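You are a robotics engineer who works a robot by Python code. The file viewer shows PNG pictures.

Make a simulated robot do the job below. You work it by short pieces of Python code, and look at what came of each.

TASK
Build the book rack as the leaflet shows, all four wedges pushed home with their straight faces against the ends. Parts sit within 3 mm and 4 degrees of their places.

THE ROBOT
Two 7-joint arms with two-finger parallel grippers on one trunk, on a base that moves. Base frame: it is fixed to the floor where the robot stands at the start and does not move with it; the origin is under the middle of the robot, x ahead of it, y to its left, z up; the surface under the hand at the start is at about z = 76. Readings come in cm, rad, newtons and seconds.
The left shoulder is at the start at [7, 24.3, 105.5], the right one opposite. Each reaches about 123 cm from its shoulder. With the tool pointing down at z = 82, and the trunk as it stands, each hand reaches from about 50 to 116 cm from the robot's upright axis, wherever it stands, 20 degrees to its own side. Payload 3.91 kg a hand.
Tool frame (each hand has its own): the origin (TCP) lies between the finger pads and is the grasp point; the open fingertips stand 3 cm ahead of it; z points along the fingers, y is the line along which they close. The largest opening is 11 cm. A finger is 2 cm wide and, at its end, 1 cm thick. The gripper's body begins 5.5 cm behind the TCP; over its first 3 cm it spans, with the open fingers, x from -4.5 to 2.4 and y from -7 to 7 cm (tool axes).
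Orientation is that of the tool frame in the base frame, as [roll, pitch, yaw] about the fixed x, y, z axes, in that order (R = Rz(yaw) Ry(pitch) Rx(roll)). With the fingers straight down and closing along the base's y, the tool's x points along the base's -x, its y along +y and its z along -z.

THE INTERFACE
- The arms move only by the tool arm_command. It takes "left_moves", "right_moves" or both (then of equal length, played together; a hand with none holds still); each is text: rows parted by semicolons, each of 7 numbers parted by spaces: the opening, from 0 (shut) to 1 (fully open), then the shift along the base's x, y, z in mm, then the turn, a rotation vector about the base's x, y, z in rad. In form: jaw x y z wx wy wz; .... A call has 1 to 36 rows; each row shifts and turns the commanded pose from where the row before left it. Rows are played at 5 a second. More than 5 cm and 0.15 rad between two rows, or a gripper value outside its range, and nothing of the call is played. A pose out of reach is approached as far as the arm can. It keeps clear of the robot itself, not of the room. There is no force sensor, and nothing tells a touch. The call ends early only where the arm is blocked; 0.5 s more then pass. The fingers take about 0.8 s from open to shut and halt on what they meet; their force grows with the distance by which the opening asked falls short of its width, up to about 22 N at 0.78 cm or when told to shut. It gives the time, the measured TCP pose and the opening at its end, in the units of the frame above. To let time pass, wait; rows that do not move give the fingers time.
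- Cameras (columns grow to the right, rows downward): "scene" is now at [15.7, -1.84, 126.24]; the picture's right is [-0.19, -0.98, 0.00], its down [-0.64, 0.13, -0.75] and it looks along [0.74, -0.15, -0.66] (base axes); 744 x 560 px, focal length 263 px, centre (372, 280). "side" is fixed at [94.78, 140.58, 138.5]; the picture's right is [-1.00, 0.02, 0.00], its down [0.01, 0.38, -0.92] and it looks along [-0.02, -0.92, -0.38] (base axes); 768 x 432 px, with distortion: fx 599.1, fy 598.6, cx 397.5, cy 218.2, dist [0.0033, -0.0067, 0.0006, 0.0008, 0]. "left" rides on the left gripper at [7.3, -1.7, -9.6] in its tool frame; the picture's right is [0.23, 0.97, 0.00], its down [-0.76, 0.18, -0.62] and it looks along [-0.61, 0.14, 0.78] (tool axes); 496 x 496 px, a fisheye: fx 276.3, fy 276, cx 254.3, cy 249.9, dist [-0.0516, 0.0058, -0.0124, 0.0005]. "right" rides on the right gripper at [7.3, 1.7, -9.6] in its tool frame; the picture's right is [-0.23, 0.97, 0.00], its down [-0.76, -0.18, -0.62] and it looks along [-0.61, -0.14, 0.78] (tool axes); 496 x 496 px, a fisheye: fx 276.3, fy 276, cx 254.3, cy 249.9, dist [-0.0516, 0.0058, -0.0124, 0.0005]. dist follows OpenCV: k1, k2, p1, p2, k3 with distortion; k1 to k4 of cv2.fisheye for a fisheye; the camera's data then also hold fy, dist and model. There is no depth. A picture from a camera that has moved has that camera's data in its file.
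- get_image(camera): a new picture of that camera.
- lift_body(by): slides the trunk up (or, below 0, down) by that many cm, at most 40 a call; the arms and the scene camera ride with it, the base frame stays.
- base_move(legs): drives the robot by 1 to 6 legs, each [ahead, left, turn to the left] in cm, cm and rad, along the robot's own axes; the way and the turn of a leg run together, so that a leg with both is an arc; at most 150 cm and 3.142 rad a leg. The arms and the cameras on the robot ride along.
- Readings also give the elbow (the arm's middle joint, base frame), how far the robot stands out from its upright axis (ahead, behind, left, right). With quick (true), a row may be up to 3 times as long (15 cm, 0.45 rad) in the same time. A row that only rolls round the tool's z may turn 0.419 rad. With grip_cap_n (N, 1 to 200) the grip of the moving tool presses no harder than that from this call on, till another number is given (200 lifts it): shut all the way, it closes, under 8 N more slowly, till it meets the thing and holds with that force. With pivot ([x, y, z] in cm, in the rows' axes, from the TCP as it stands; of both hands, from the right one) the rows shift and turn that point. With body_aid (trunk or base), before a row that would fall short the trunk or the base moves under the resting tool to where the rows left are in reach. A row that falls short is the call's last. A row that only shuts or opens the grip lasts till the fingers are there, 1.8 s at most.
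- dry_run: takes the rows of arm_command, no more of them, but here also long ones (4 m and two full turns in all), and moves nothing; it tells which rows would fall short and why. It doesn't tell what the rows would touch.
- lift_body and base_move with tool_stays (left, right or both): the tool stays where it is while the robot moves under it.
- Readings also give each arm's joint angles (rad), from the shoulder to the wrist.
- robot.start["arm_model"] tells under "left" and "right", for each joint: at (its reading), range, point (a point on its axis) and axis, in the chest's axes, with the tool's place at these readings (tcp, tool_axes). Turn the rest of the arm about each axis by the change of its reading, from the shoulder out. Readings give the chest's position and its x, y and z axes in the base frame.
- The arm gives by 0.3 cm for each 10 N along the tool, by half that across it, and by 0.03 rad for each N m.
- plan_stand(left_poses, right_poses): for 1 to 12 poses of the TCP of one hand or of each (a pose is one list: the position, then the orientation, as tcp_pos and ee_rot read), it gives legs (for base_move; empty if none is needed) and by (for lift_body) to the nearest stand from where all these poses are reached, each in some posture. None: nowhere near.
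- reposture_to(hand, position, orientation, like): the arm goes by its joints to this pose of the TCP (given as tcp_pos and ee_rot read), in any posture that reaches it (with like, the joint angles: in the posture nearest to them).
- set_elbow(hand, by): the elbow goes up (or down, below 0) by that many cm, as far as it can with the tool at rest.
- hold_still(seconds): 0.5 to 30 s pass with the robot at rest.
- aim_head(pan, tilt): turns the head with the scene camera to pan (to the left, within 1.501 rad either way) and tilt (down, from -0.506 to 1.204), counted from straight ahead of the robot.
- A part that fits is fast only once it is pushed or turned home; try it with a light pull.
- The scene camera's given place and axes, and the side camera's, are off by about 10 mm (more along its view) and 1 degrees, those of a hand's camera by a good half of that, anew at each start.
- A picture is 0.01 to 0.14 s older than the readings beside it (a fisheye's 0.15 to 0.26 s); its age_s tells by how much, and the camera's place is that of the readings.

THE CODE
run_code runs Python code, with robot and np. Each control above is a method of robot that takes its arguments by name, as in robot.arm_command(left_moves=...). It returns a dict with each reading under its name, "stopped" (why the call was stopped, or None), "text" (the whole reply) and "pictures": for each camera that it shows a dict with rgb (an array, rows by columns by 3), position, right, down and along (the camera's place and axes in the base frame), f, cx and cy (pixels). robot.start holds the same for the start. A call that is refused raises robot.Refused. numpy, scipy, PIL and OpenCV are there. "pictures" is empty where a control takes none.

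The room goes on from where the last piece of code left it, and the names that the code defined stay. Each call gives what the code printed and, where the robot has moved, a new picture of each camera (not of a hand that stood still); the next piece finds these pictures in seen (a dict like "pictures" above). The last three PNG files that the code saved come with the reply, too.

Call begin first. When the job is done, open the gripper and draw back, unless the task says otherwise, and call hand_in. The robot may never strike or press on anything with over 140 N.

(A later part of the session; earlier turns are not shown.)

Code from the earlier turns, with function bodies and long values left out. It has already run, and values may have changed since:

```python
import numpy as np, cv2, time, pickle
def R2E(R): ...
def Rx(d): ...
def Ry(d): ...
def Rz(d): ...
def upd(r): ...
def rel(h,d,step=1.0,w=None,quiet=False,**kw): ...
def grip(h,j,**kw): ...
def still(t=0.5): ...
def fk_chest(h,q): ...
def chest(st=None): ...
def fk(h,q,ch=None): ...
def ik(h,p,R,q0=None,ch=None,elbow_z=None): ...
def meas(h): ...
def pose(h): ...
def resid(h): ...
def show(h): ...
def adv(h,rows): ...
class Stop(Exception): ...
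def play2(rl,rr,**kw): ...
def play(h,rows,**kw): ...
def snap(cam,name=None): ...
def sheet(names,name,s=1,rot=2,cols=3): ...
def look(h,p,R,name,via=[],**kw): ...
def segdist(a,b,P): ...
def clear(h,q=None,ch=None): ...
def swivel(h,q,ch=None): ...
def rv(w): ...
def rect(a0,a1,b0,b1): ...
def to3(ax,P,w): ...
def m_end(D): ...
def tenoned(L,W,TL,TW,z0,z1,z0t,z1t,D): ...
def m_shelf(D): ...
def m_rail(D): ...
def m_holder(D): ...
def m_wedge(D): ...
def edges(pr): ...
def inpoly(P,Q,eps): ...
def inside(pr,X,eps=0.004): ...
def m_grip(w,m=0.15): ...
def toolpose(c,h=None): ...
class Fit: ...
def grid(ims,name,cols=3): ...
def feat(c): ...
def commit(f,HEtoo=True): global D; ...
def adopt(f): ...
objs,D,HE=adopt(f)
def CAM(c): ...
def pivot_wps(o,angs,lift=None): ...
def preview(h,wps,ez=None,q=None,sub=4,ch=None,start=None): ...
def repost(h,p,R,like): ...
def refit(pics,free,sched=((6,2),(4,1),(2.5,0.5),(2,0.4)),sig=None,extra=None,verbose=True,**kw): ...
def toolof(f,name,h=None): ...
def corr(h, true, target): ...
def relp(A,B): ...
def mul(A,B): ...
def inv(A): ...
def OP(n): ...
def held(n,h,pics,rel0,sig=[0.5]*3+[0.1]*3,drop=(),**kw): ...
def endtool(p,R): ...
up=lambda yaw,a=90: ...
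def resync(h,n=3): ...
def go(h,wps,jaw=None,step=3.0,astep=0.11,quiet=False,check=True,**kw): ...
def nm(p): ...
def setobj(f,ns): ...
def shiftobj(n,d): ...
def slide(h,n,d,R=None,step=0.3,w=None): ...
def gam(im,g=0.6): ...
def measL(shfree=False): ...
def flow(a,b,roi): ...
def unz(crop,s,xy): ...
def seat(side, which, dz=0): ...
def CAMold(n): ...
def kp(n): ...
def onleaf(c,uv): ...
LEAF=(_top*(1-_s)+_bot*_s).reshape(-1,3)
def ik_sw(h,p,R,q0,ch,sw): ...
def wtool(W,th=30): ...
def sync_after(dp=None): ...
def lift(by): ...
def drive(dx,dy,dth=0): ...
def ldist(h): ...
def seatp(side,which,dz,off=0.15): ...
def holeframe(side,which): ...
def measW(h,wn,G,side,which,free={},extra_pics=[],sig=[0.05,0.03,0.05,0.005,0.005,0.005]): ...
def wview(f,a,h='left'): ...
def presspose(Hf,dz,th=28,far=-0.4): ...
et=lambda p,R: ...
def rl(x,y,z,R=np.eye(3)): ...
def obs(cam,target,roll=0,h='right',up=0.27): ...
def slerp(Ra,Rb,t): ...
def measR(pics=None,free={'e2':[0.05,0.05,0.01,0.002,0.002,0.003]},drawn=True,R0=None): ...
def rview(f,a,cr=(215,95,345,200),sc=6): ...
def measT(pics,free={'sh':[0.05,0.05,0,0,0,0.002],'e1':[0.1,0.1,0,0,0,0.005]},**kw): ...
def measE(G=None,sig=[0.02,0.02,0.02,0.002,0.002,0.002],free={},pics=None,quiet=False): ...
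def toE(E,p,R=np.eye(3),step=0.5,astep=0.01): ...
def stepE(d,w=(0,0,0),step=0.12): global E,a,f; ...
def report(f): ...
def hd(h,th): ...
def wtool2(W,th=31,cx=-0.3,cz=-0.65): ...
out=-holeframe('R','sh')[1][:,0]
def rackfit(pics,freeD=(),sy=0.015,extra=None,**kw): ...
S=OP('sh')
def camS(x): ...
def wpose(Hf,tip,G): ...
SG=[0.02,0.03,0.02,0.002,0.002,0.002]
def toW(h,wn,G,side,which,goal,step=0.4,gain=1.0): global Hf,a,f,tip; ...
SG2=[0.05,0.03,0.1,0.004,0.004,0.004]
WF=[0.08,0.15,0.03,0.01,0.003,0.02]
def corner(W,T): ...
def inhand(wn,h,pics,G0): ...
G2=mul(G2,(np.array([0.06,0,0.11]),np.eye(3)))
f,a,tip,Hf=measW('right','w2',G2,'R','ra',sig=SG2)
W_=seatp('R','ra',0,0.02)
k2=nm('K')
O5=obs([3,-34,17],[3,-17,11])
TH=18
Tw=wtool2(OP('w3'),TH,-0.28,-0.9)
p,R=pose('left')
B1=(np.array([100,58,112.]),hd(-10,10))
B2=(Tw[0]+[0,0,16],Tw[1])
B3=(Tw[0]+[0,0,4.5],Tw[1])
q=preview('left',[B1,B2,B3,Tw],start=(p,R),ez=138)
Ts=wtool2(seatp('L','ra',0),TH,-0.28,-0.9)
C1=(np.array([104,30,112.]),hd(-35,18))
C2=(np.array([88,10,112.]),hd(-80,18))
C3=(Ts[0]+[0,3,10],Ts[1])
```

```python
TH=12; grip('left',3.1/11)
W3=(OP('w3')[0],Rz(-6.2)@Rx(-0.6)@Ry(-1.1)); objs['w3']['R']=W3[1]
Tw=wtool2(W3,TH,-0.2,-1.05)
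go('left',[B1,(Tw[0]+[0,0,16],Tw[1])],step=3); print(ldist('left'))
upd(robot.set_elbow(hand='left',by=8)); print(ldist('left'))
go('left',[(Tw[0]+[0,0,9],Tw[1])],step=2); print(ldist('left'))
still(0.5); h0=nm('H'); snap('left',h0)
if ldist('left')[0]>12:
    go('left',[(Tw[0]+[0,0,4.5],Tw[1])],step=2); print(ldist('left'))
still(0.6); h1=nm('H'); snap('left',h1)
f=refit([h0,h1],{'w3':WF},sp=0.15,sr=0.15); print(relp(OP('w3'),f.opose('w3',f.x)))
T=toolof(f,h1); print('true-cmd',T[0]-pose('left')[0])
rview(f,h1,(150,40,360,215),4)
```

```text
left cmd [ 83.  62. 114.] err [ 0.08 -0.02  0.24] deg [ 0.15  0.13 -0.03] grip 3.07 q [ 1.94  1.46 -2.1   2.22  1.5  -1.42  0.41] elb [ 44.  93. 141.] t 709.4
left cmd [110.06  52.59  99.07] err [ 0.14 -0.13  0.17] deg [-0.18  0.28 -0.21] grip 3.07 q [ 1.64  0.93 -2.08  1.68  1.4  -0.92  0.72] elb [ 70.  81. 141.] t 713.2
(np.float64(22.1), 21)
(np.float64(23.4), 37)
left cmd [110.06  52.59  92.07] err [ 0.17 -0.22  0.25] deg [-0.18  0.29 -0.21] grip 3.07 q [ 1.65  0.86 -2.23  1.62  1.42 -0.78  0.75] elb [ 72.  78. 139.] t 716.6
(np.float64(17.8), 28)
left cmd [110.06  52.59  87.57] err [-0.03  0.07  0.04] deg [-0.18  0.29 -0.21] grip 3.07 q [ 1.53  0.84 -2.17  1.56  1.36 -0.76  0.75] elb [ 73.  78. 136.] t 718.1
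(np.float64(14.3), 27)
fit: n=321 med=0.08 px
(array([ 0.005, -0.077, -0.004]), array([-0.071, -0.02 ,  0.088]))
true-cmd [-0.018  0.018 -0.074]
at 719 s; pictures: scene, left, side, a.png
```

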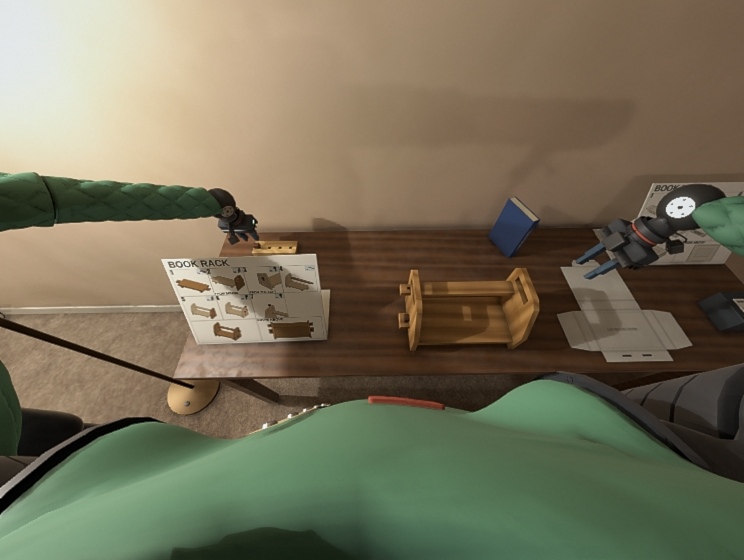

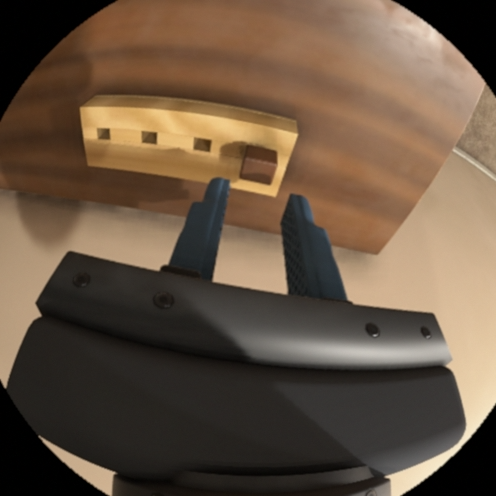

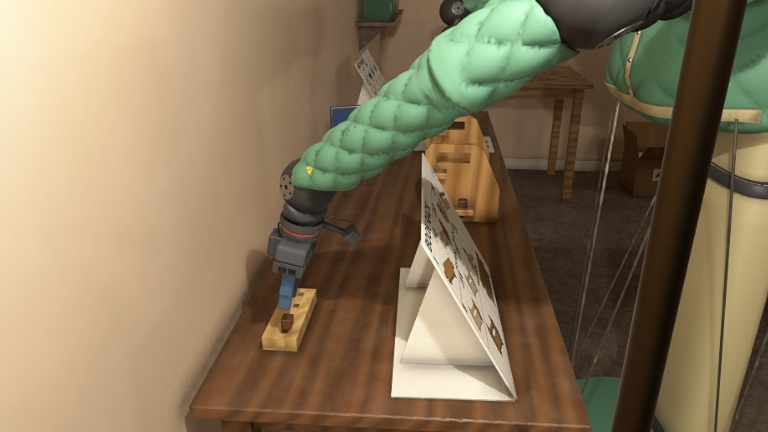

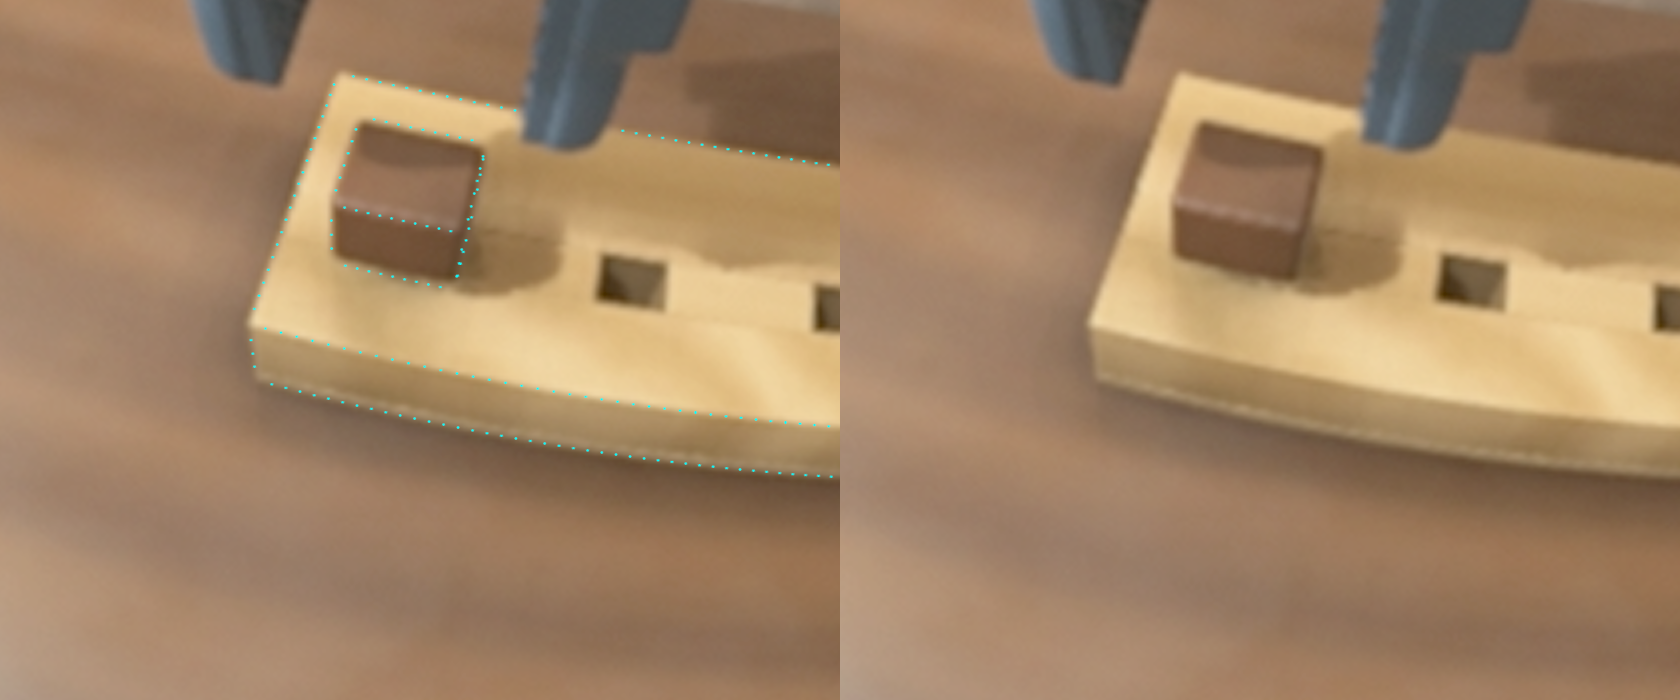

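```python
setobj(f,['w3']); Tw=wtool2(OP('w3'),TH,-0.22,-1.05)
go('left',[corr('left',T,(Tw[0]+[0,0,1.8],Tw[1]))],step=1,quiet=True); print(ldist('left')); still(0.6); h2=nm('H'); snap('left',h2)
f=refit([h1,h2],{'w3':WF},sp=0.15,sr=0.15); T=toolof(f,h2); print('corner',corner(f.opose('w3',f.x),T))
c_=corr('left',T,Tw); go('left',[(pose('left')[0]+[0,0,-1.8]+0.5*(c_[0]-pose('left')[0]-[0,0,-1.8]),pose('left')[1])],step=0.6); print(ldist('left')); still(0.6); h3=nm('H'); snap('left',h3)
f=refit([h1,h2,h3],{'w3':WF},sp=0.15,sr=0.15); T=toolof(f,h3); W=f.opose('w3',f.x); print('corner',corner(W,T),relp(wtool2(W,TH),T)[1])
rview(f,h3,(190,110,330,260),5)
```

```text
(np.float64(12.6), 28)
fit: n=358 med=0.10 px
corner [-0.089 -0.093  0.813]
left cmd [110.03  52.54  83.12] err [ 0.29  0.04 -0.04] deg [-0.08  0.11 -0.03] grip 3.07 q [ 1.46  0.8  -2.17  1.5   1.33 -0.7   0.77] elb [ 74.  77. 133.] t 721.9
(np.float64(11.7), 29)
fit: n=546 med=0.10 px
corner [-0.076  0.034 -1.063] [-0.09  -0.153 -0.002]
at 723 s; pictures: scene, left, side, a.png
```

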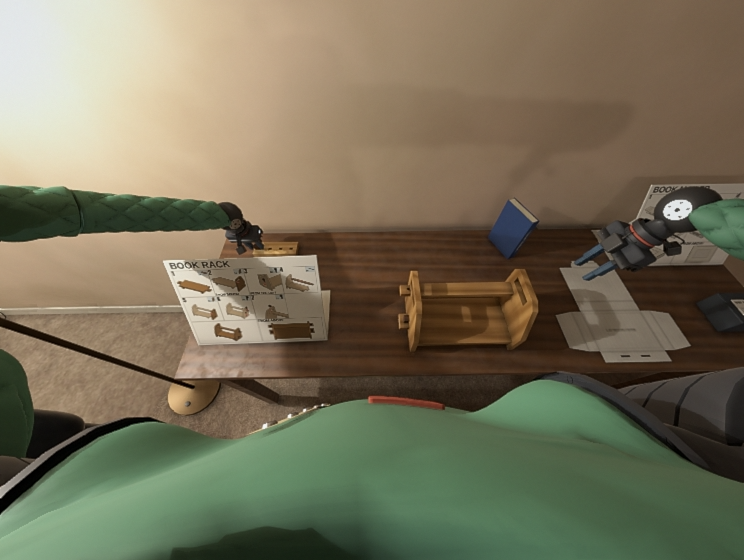

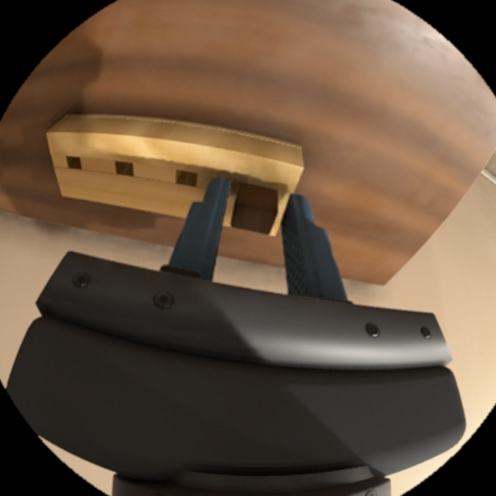

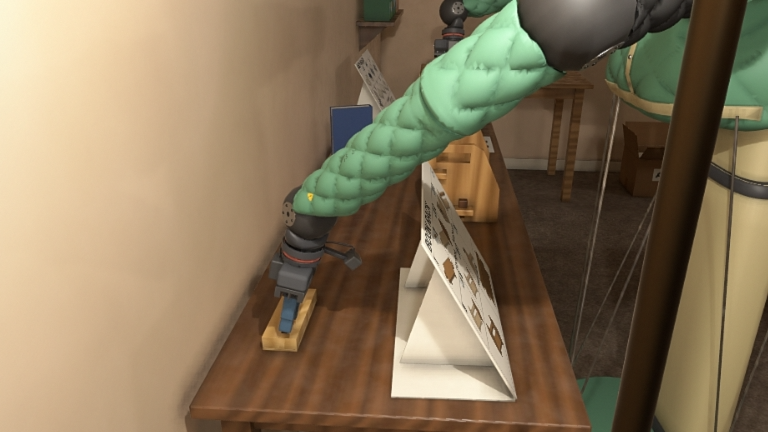

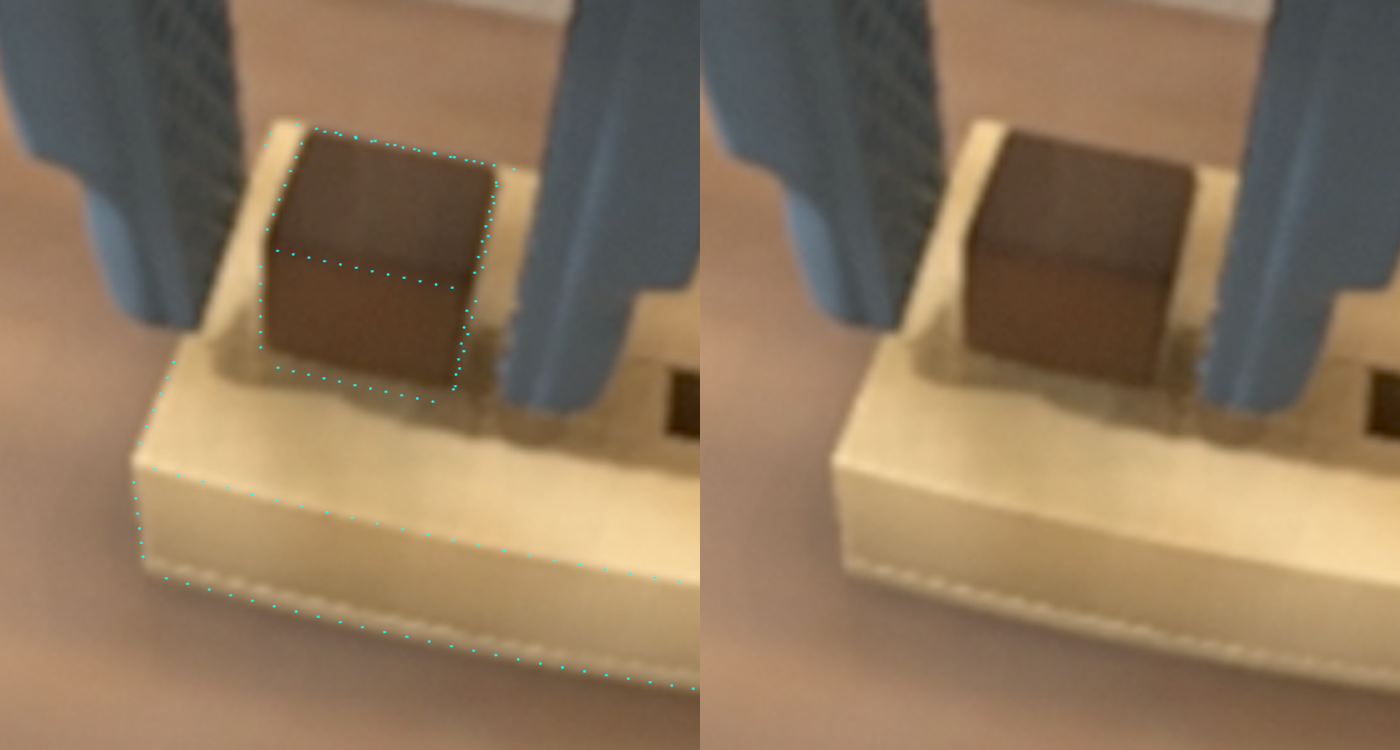

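```python
rel('left',W[1]@[-0.1,-0.02,0],step=0.3,quiet=True); still(0.6); h4=nm('H'); snap('left',h4)
f=refit([h2,h3,h4],{'w3':WF},sp=0.15,sr=0.15); T=toolof(f,h4); W=f.opose('w3',f.x); print('corner',corner(W,T))
G0=mul(inv(T),mul(W,(np.array([0.12,0,0.1]),np.eye(3))))
grip('left',2.5/11); grip('left',0)
rel('left',[0,0,1.2],step=0.4,quiet=True); rel('left',[0,0,2],step=0.7,quiet=True); rel('left',[0,0,5],step=1.5,quiet=True)
p,R=pose('left'); go('left',[(p+[2,-2,13],R)],step=2.5); still(0.6); h6=nm('H'); snap('left',h6); hs=nm('H'); snap('side',hs)
objs['w3']['pics']=[]
G3=inhand('w3','left',[h6,hs],G0)
```

```text
fit: n=558 med=0.11 px
corner [-0.146  0.059 -1.093]
left cmd [109.93  52.53  83.12] err [ 0.21  0.14 -0.25] deg [-0.08  0.11 -0.03] grip 2.48 q [ 1.46  0.81 -2.17  1.5   1.33 -0.7   0.77] elb [ 74.  76. 134.] t 724.1
left cmd [109.93  52.53  83.12] err [ 0.15  0.17 -0.18] deg [-0.07  0.17 -0.15] grip 2.11 q [ 1.46  0.81 -2.17  1.5   1.33 -0.7   0.77] elb [ 74.  77. 133.] t 724.7
left cmd [111.93  50.53 104.32] err [ 0.18 -0.05  0.19] deg [-0.06  0.29 -0.15] grip 2.11 q [ 1.72  0.89 -2.1   1.67  1.47 -0.96  0.73] elb [ 71.  80. 144.] t 730.1
fit: n=337 med=0.18 px
corner [-0.296  0.027 -1.182] tilt 11.728625753732768 change (array([ 0.021,  0.031, -0.009]), array([ 0.058, -0.407,  0.002]))
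at 731 s; pictures: scene, left, side, a.png, b.png
```

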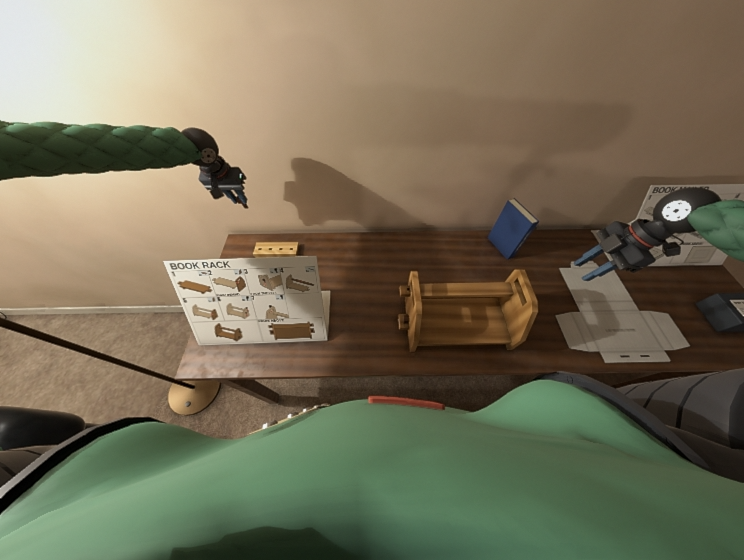

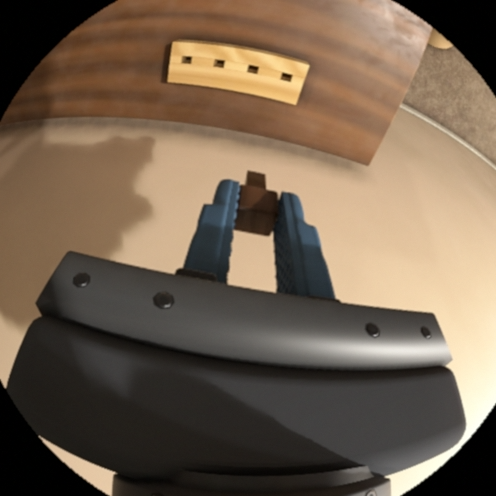

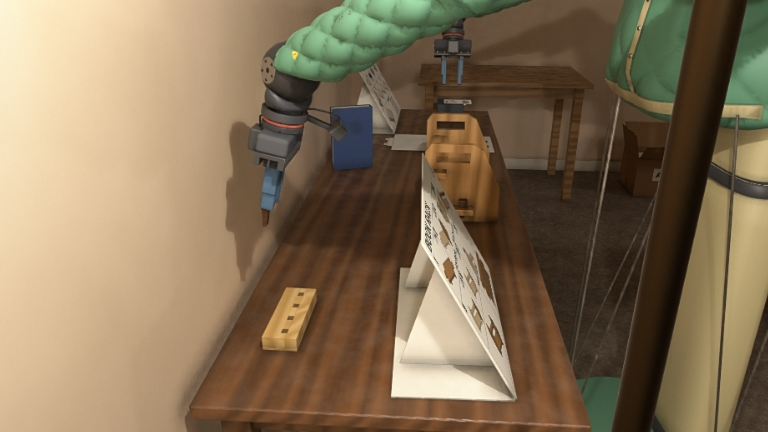

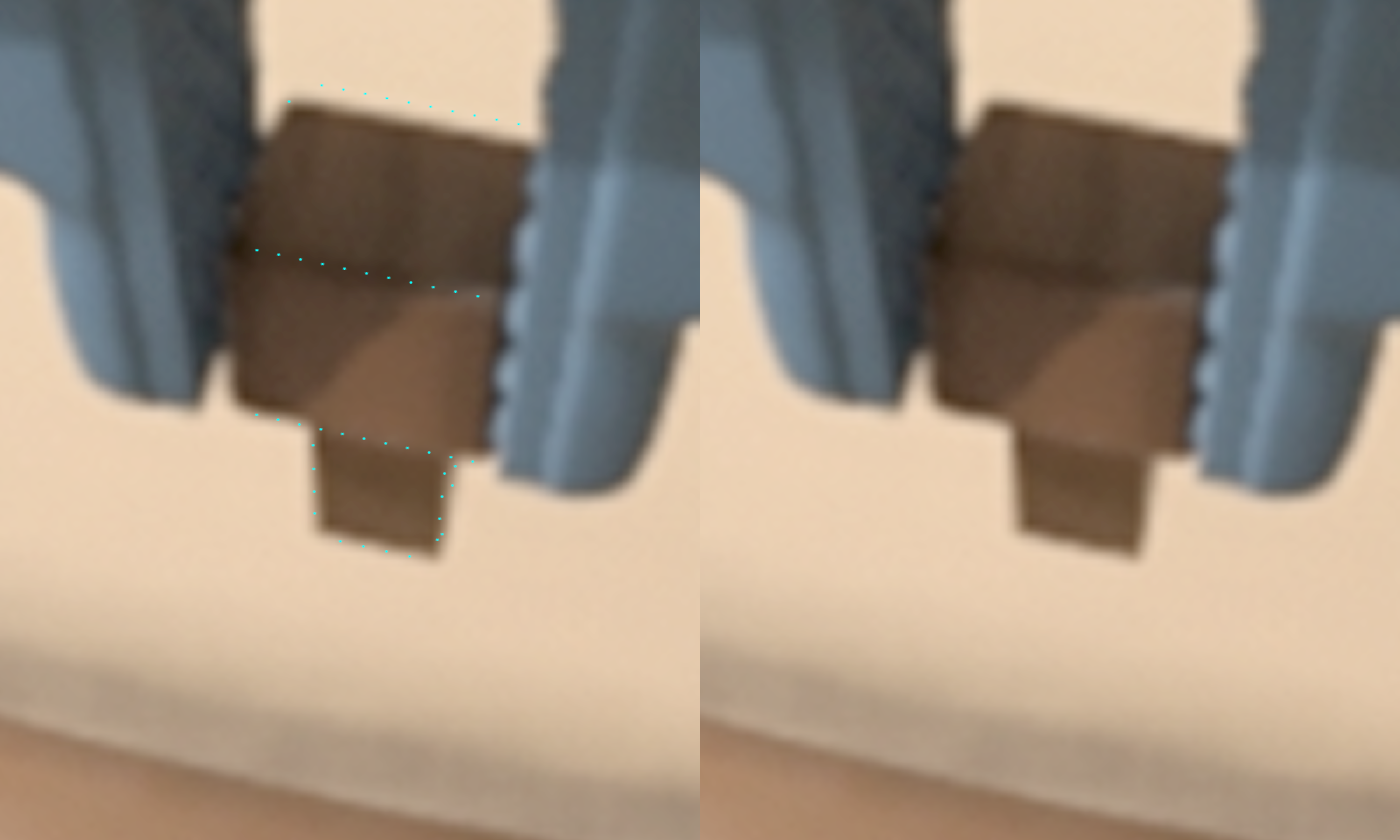

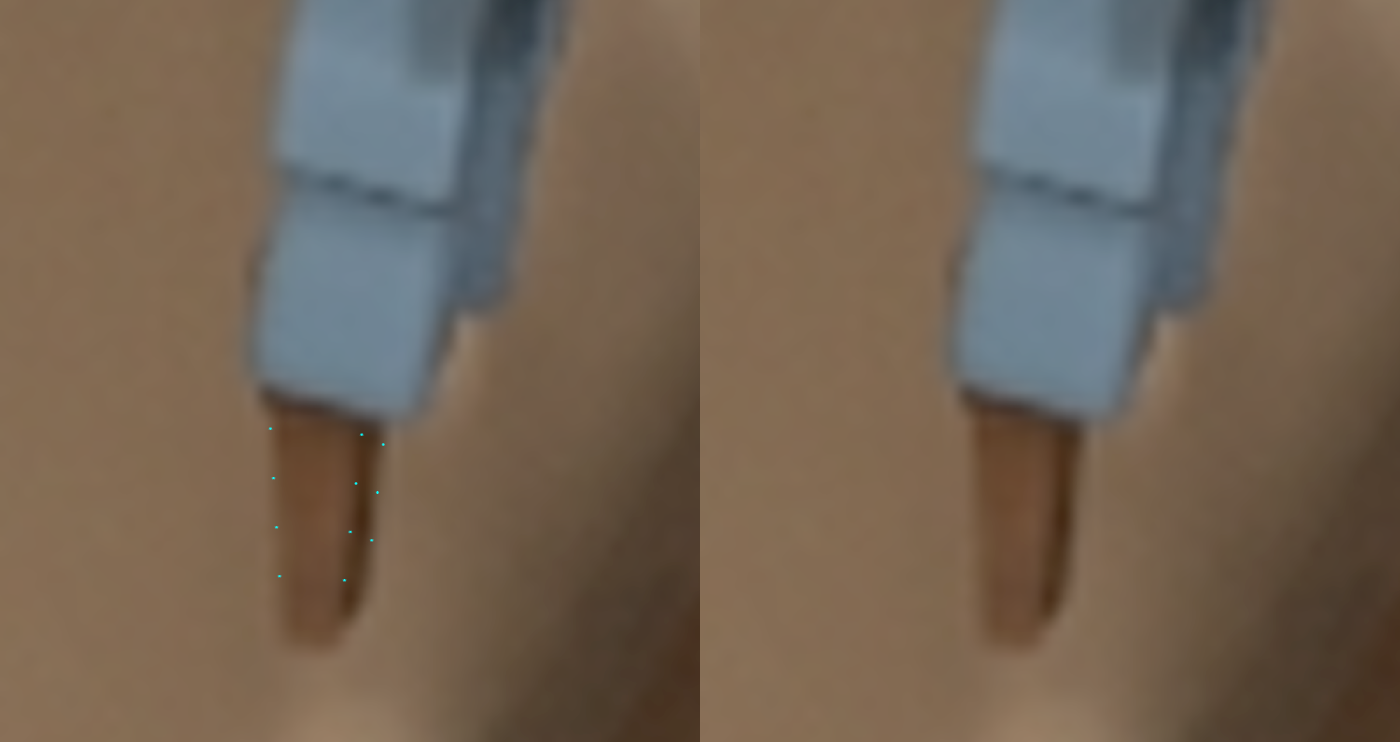

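```python
Hf=holeframe('L','ra')
C1=(np.array([104,30,113.]),hd(-35,12)); C2=(np.array([88,9,112.]),hd(-80,12))
go('left',[(np.array([109,48,111.]),hd(-10,12)),C1,C2],step=3); print(ldist('left'))
go('left',[wpose(Hf,(-3,0,7),G3)],step=2); print(ldist('left')); still(0.6); m1=nm('M'); snap('left',m1)
go('left',[wpose(Hf,(-1.5,0,2.5),G3)],step=1.2); print(ldist('left')); still(0.6); m2=nm('M'); snap('left',m2)
f=refit([m1,m2],{'sh':[0.1,0.1,0,0,0,0.002],'ra':[0.1,0.1,0.04,0.001,0.003,0.002],'e2':[0.1,0.1,0.01,0.004,0.002,0.003],'w0':[0.1,0.1,0.1,0.005,0.005,0.02]},sp=0.15,sr=0.15); report(f)
print('rail left tip in e2',relp(f.opose('e2',f.x),mul(f.opose('ra',f.x),(np.array([0,19.8,0]),np.eye(3)))))
print('shelf left tip in e2',relp(f.opose('e2',f.x),mul(f.opose('sh',f.x),(np.array([0,19.8,3.6]),np.eye(3)))))
rview(f,m2,(150,50,330,250),4)
```

```text
left cmd [ 88.   9. 112.] err [0.02 0.12 0.  ] deg [-0.14  0.29  0.03] grip 2.1 q [ 1.77  0.46 -1.97  2.09  1.53 -1.    0.22] elb [ 84.  61. 149.] t 735.3
(np.float64(30.0), 19)
left cmd [ 80.64   3.22 103.61] err [0.07 0.01 0.02] deg [0.14 0.31 0.13] grip 2.1 q [ 1.66  0.31 -2.03  2.1   1.38 -0.95  0.17] elb [ 87.  53. 143.] t 737.4
(np.float64(25.1), 19)
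left cmd [80.52  1.72 99.11] err [-0.14 -0.    0.05] deg [ 0.05 -0.08  0.16] grip 2.1 q [ 1.61  0.26 -2.06  2.05  1.31 -0.93  0.2 ] elb [ 88.  51. 140.] t 739.4
(np.float64(22.0), 18)
fit: n=476 med=0.20 px
shelf [ 72.69 -17.73  75.98] yaw -4.74
  e2 [ 0.51 15.87  0.  ] [-0.16  0.    0.03]
  e1 [  0.47 -15.81  -0.01] [ 0.01 -0.02 -0.02]
  ra [ 6.16 -0.11 13.2 ] [ 0.   -0.01  0.01]
rail left tip in e2 (array([ 5.656,  3.783, 13.202]), array([ 0.159, -0.018, -0.02 ]))
shelf left tip in e2 (array([-0.505,  3.923,  3.607]), array([ 0.158, -0.004, -0.028]))
at 740 s; pictures: scene, left, side, a.png
```

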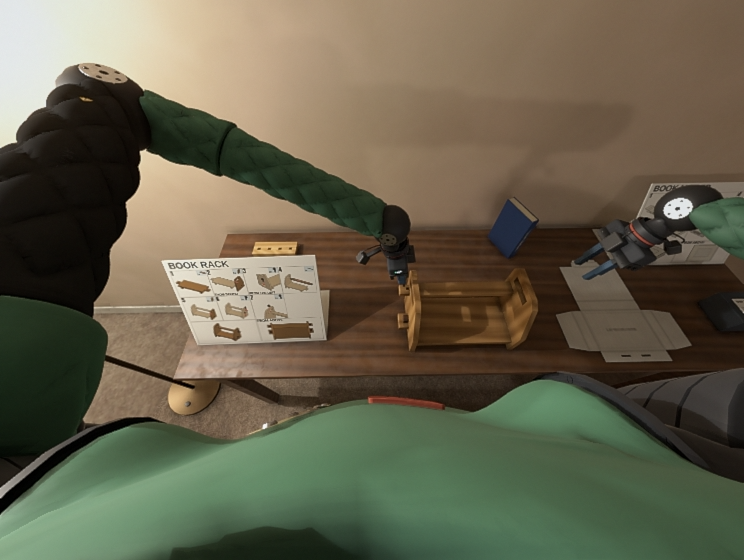

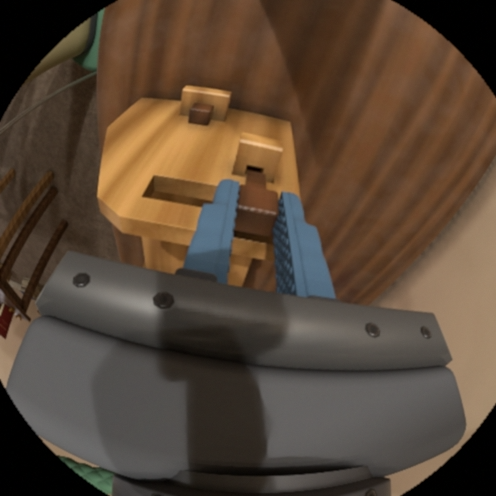

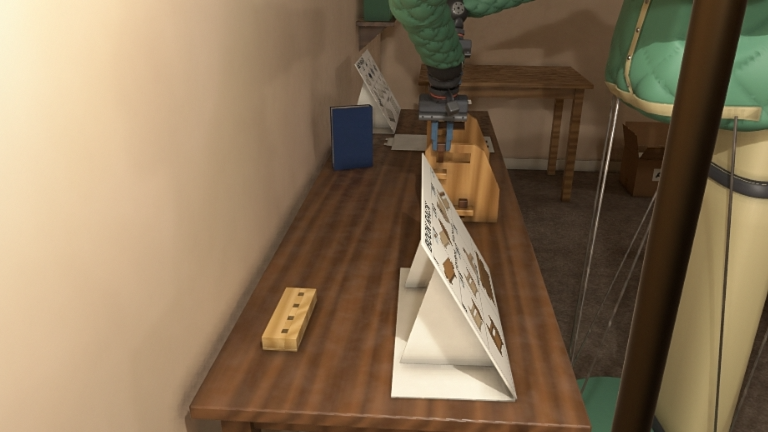

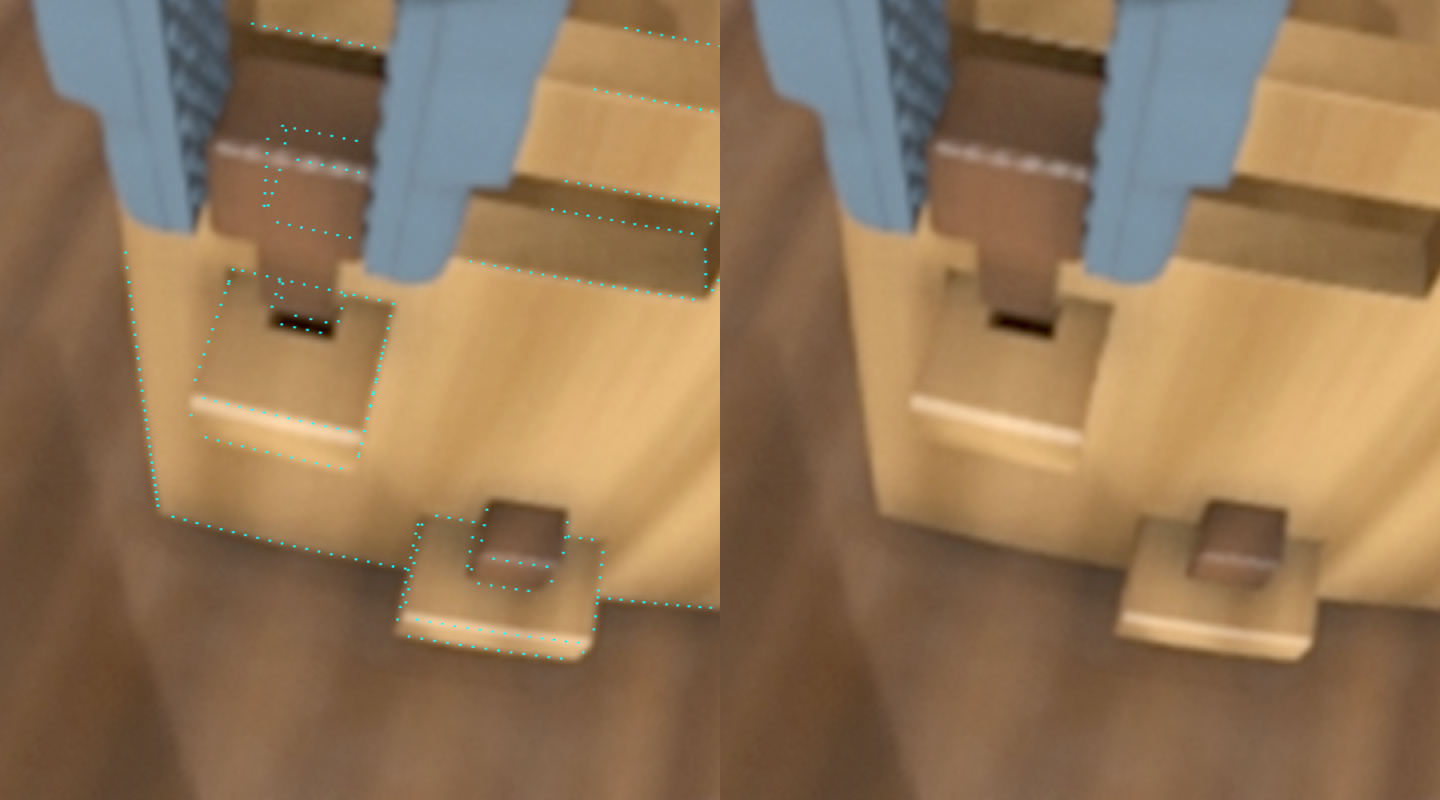

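```python
setobj(f,['sh','ra','e2','w0']); S=OP('sh'); shiftobj('ra',S[1]@[0,0.07,0])
hf_old=holeframe
def holeframe(side,which):
    H=hf_old(side,which); E=OP('e2' if side=='L' else 'e1'); s=1 if side=='L' else -1
    d=s*0.8-relp(E,H)[0][1]
    return H[0]+E[1][:,1]*d,H[1]
print(relp(hf_old('L','ra'),holeframe('L','ra'))[0])
f,a,tip,Hf=measW('left','w3',G3,'L','ra',sig=SG)
toW('left','w3',G3,'L','ra',(-0.5,0,0.9))
toW('left','w3',G3,'L','ra',(-0.22,0,0.35),gain=0.9)
if abs(tip[1])>0.04 or abs(tip[0]+0.2)>0.08: toW('left','w3',G3,'L','ra',(-0.2,0,0.18),step=0.2,gain=0.8)
wview(f,a,'left')
```

```text
[-0.149 -0.    -0.   ]
tip in hole frame [-1.698 -0.04   2.519] head underside 5.72 rot [0.1 0.1 0.1] in-hand shift [0.   0.01 0.  ]
tip in hole frame [-0.384  0.178  0.967] head underside 4.17 rot [0.1 0.1 0.2] in-hand shift [0.   0.01 0.01]
tip in hole frame [-0.237  0.025  0.414] head underside 3.61 rot [0.1 0.1 0.2] in-hand shift [0.01 0.01 0.01]
at 744 s; pictures: scene, left, side, a.png
```

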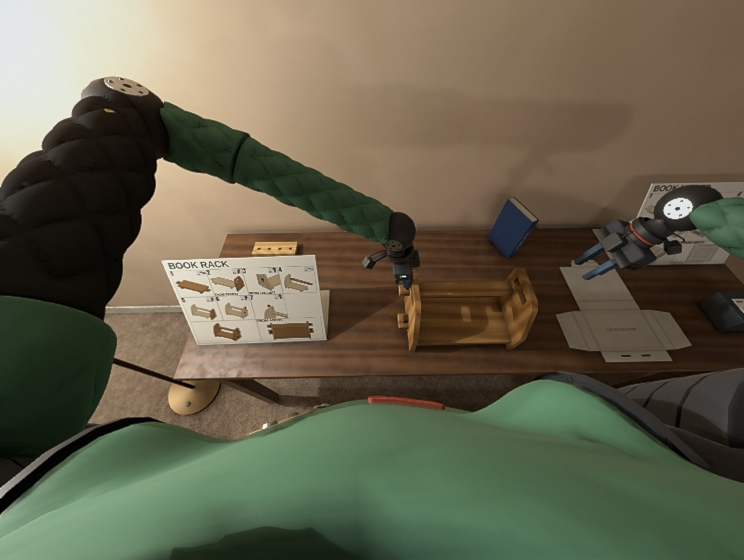

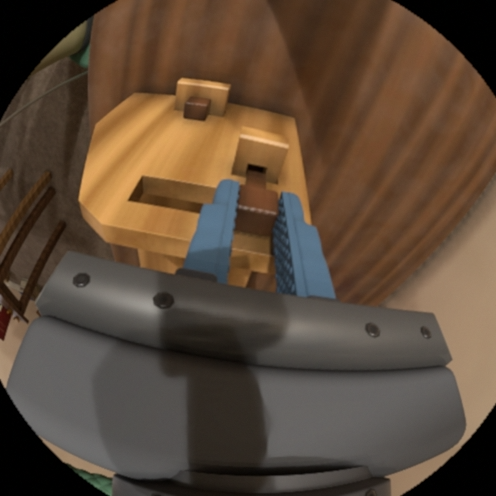

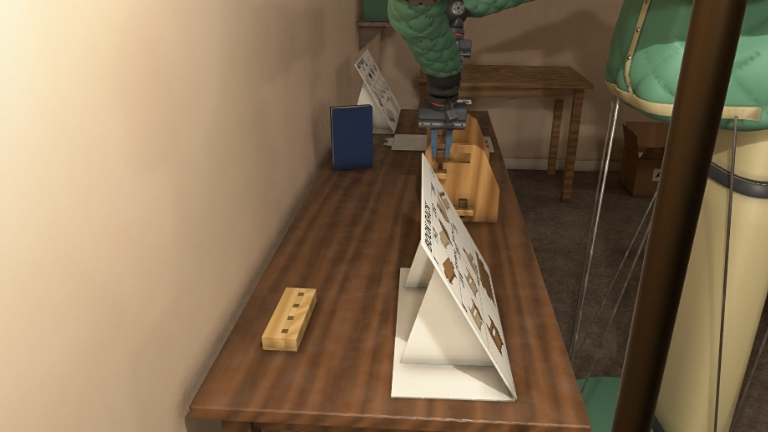

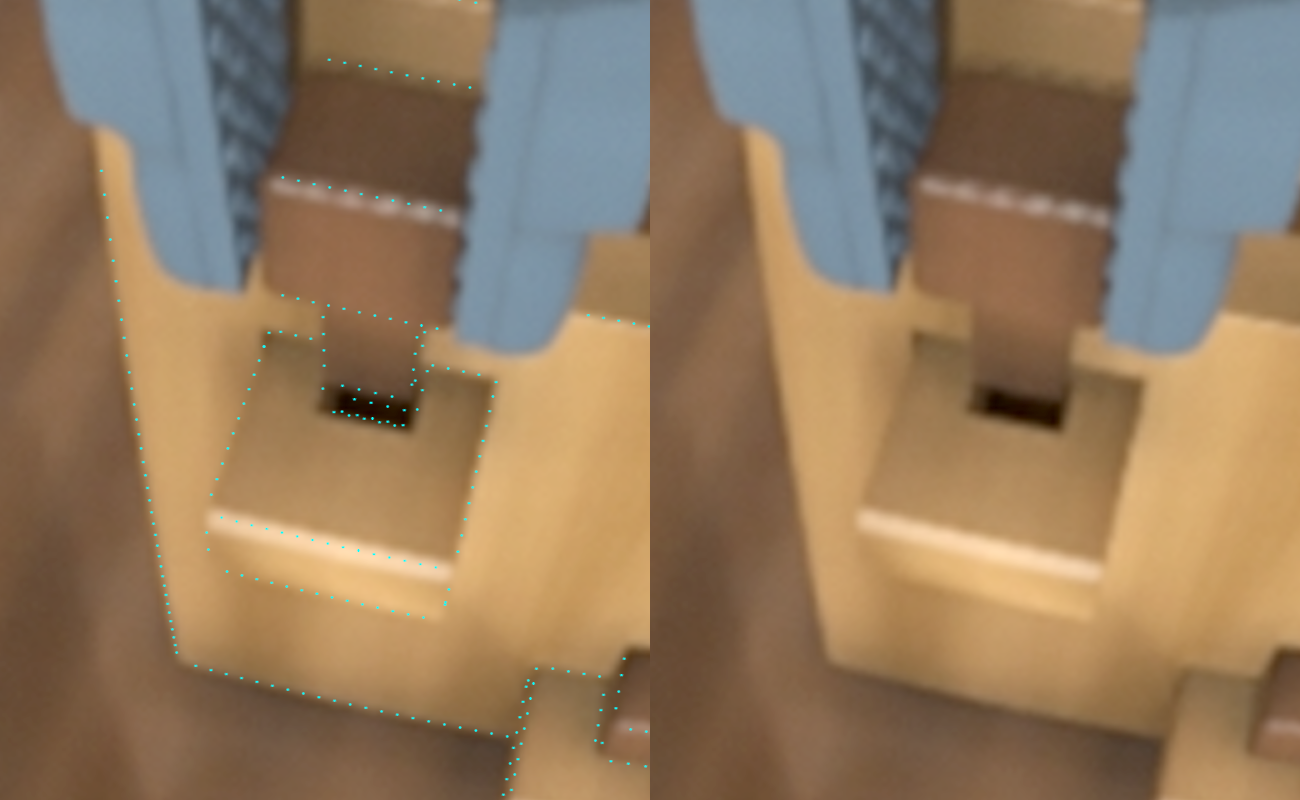

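```python
toW('left','w3',G3,'L','ra',(-0.2,0.0,0.1),step=0.2)
if abs(tip[1])>0.05: toW('left','w3',G3,'L','ra',(-0.2,0,0.05),step=0.2,gain=0.7)
if abs(tip[1])<0.06:
    toW('left','w3',G3,'L','ra',(-0.19,tip[1]*0.5,-0.5),step=0.2)
    if tip[2]<-0.35:
        toW('left','w3',G3,'L','ra',(-0.12,tip[1]*0.6,-1.3),step=0.25)
        toW('left','w3',G3,'L','ra',(-0.05,tip[1]*0.6,-2.2),step=0.25)
show('left'); wview(f,a,'left')
```

```text
tip in hole frame [-0.158 -0.098  0.123] head underside 3.32 rot [0.1 0.1 0.2] in-hand shift [0. 0. 0.]
tip in hole frame [-0.132 -0.003  0.042] head underside 3.24 rot [0.1 0.1 0.2] in-hand shift [0. 0. 0.]
tip in hole frame [-0.25   0.054 -0.579] head underside 2.62 rot [0.  0.1 0.2] in-hand shift [0.   0.01 0.  ]
tip in hole frame [-0.269  0.035 -1.295] head underside 1.90 rot [ 0.1 -0.1  0.1] in-hand shift [0. 0. 0.]
tip in hole frame [-0.058 -0.059 -2.144] head underside 1.06 rot [ 0.1 -0.1  0.1] in-hand shift [0. 0. 0.]
left cmd [80.28  0.09 94.41] err [0.02 0.18 0.15] deg [ 0.05 -0.08  0.04] grip 2.1 q [ 1.55  0.22 -2.09  1.99  1.26 -0.9   0.22] elb [ 88.  48. 137.] t 751.7
at 752 s; pictures: scene, left, side, a.png
```

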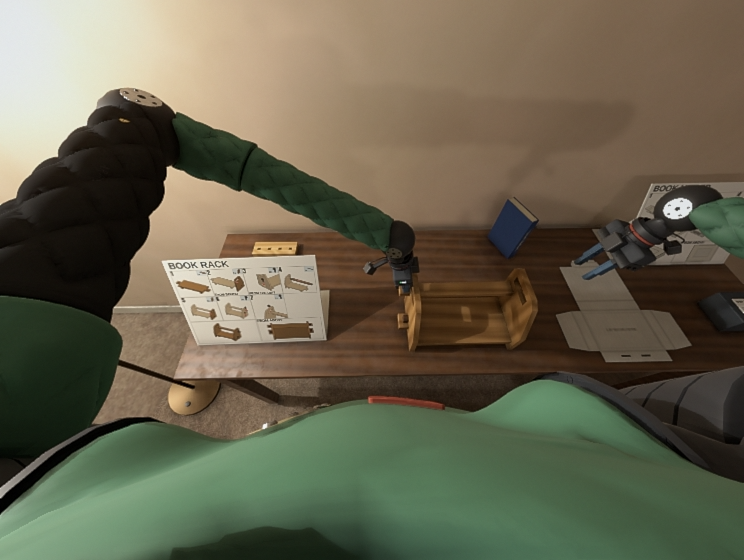

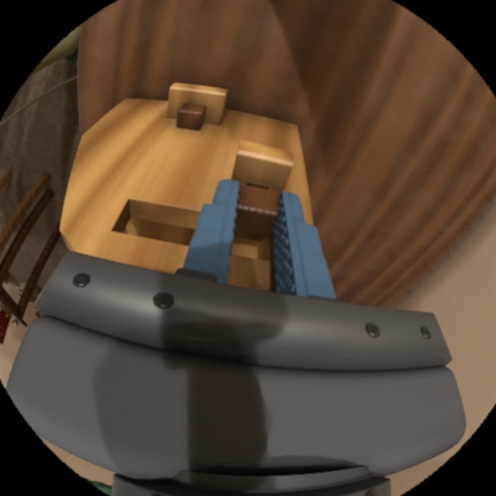

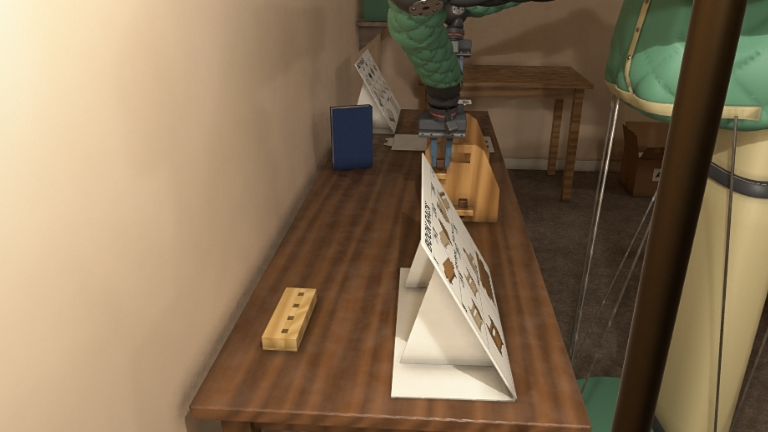

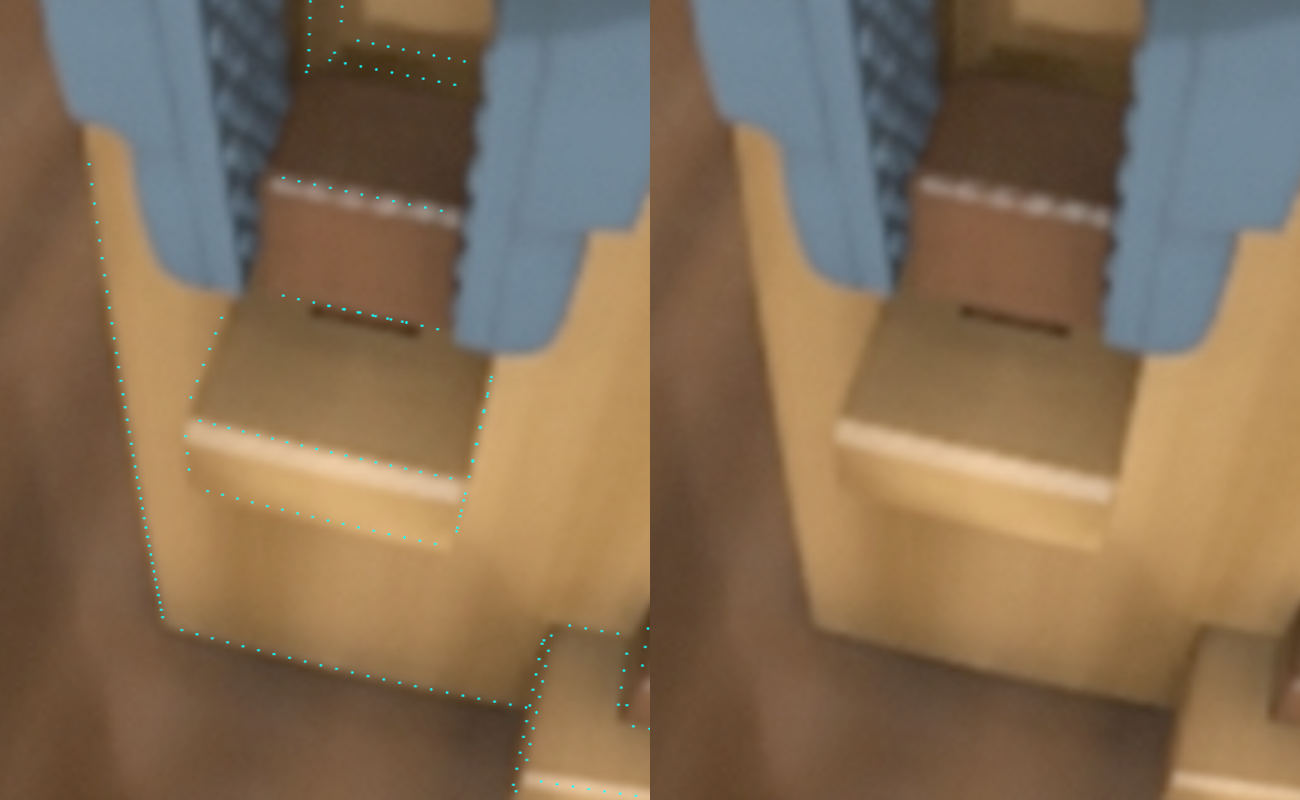

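```python
toW('left','w3',G3,'L','ra',(-0.02,-0.03,-2.8),step=0.2); show('left')
toW('left','w3',G3,'L','ra',(0.02,tip[1]*0.7,-3.2),step=0.15); show('left')
for dz in (0.25,0.3):
    rel('left',[0,0,-dz],step=0.1); f,a,tip,Hf=measW('left','w3',G3,'L','ra',sig=SG2)
wview(f,a,'left')
```

```text
tip in hole frame [ 0.041 -0.071 -2.86 ] head underside 0.34 rot [ 0.2 -0.   0.2] in-hand shift [0. 0. 0.]
left cmd [80.3   0.05 93.75] err [-0.    0.03  0.13] deg [ 0.04 -0.2   0.18] grip 2.1 q [ 1.54  0.21 -2.09  1.98  1.25 -0.9   0.22] elb [ 88.  48. 136.] t 753.5
tip in hole frame [ 0.043  0.028 -3.191] head underside 0.01 rot [ 0.1 -0.   0.1] in-hand shift [0. 0. 0.]
left cmd [80.32  0.07 93.41] err [0.14 0.   0.08] deg [ 0.16 -0.09  0.04] grip 2.1 q [ 1.53  0.21 -2.09  1.97  1.25 -0.9   0.22] elb [ 88.  48. 136.] t 755.0
left cmd [80.32  0.07 93.16] err [0.14 0.   0.31] deg [ 0.16 -0.09  0.04] grip 2.1 q [ 1.53  0.21 -2.09  1.97  1.25 -0.9   0.21] elb [ 88.  48. 136.] t 755.9
tip in hole frame [ 0.049  0.035 -3.188] head underside 0.01 rot [ 0.1 -0.   0.1] in-hand shift [0.   0.   0.02]
left cmd [80.32  0.07 92.86] err [0.1  0.01 0.58] deg [-0.12 -0.    0.09] grip 2.1 q [ 1.53  0.22 -2.09  1.97  1.25 -0.9   0.21] elb [ 88.  48. 136.] t 757.4
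tip in hole frame [ 0.06   0.029 -3.182] head underside 0.02 rot [-0.  -0.2  0.1] in-hand shift [0.01 0.   0.03]
at 758 s; pictures: scene, left, side, a.png
```

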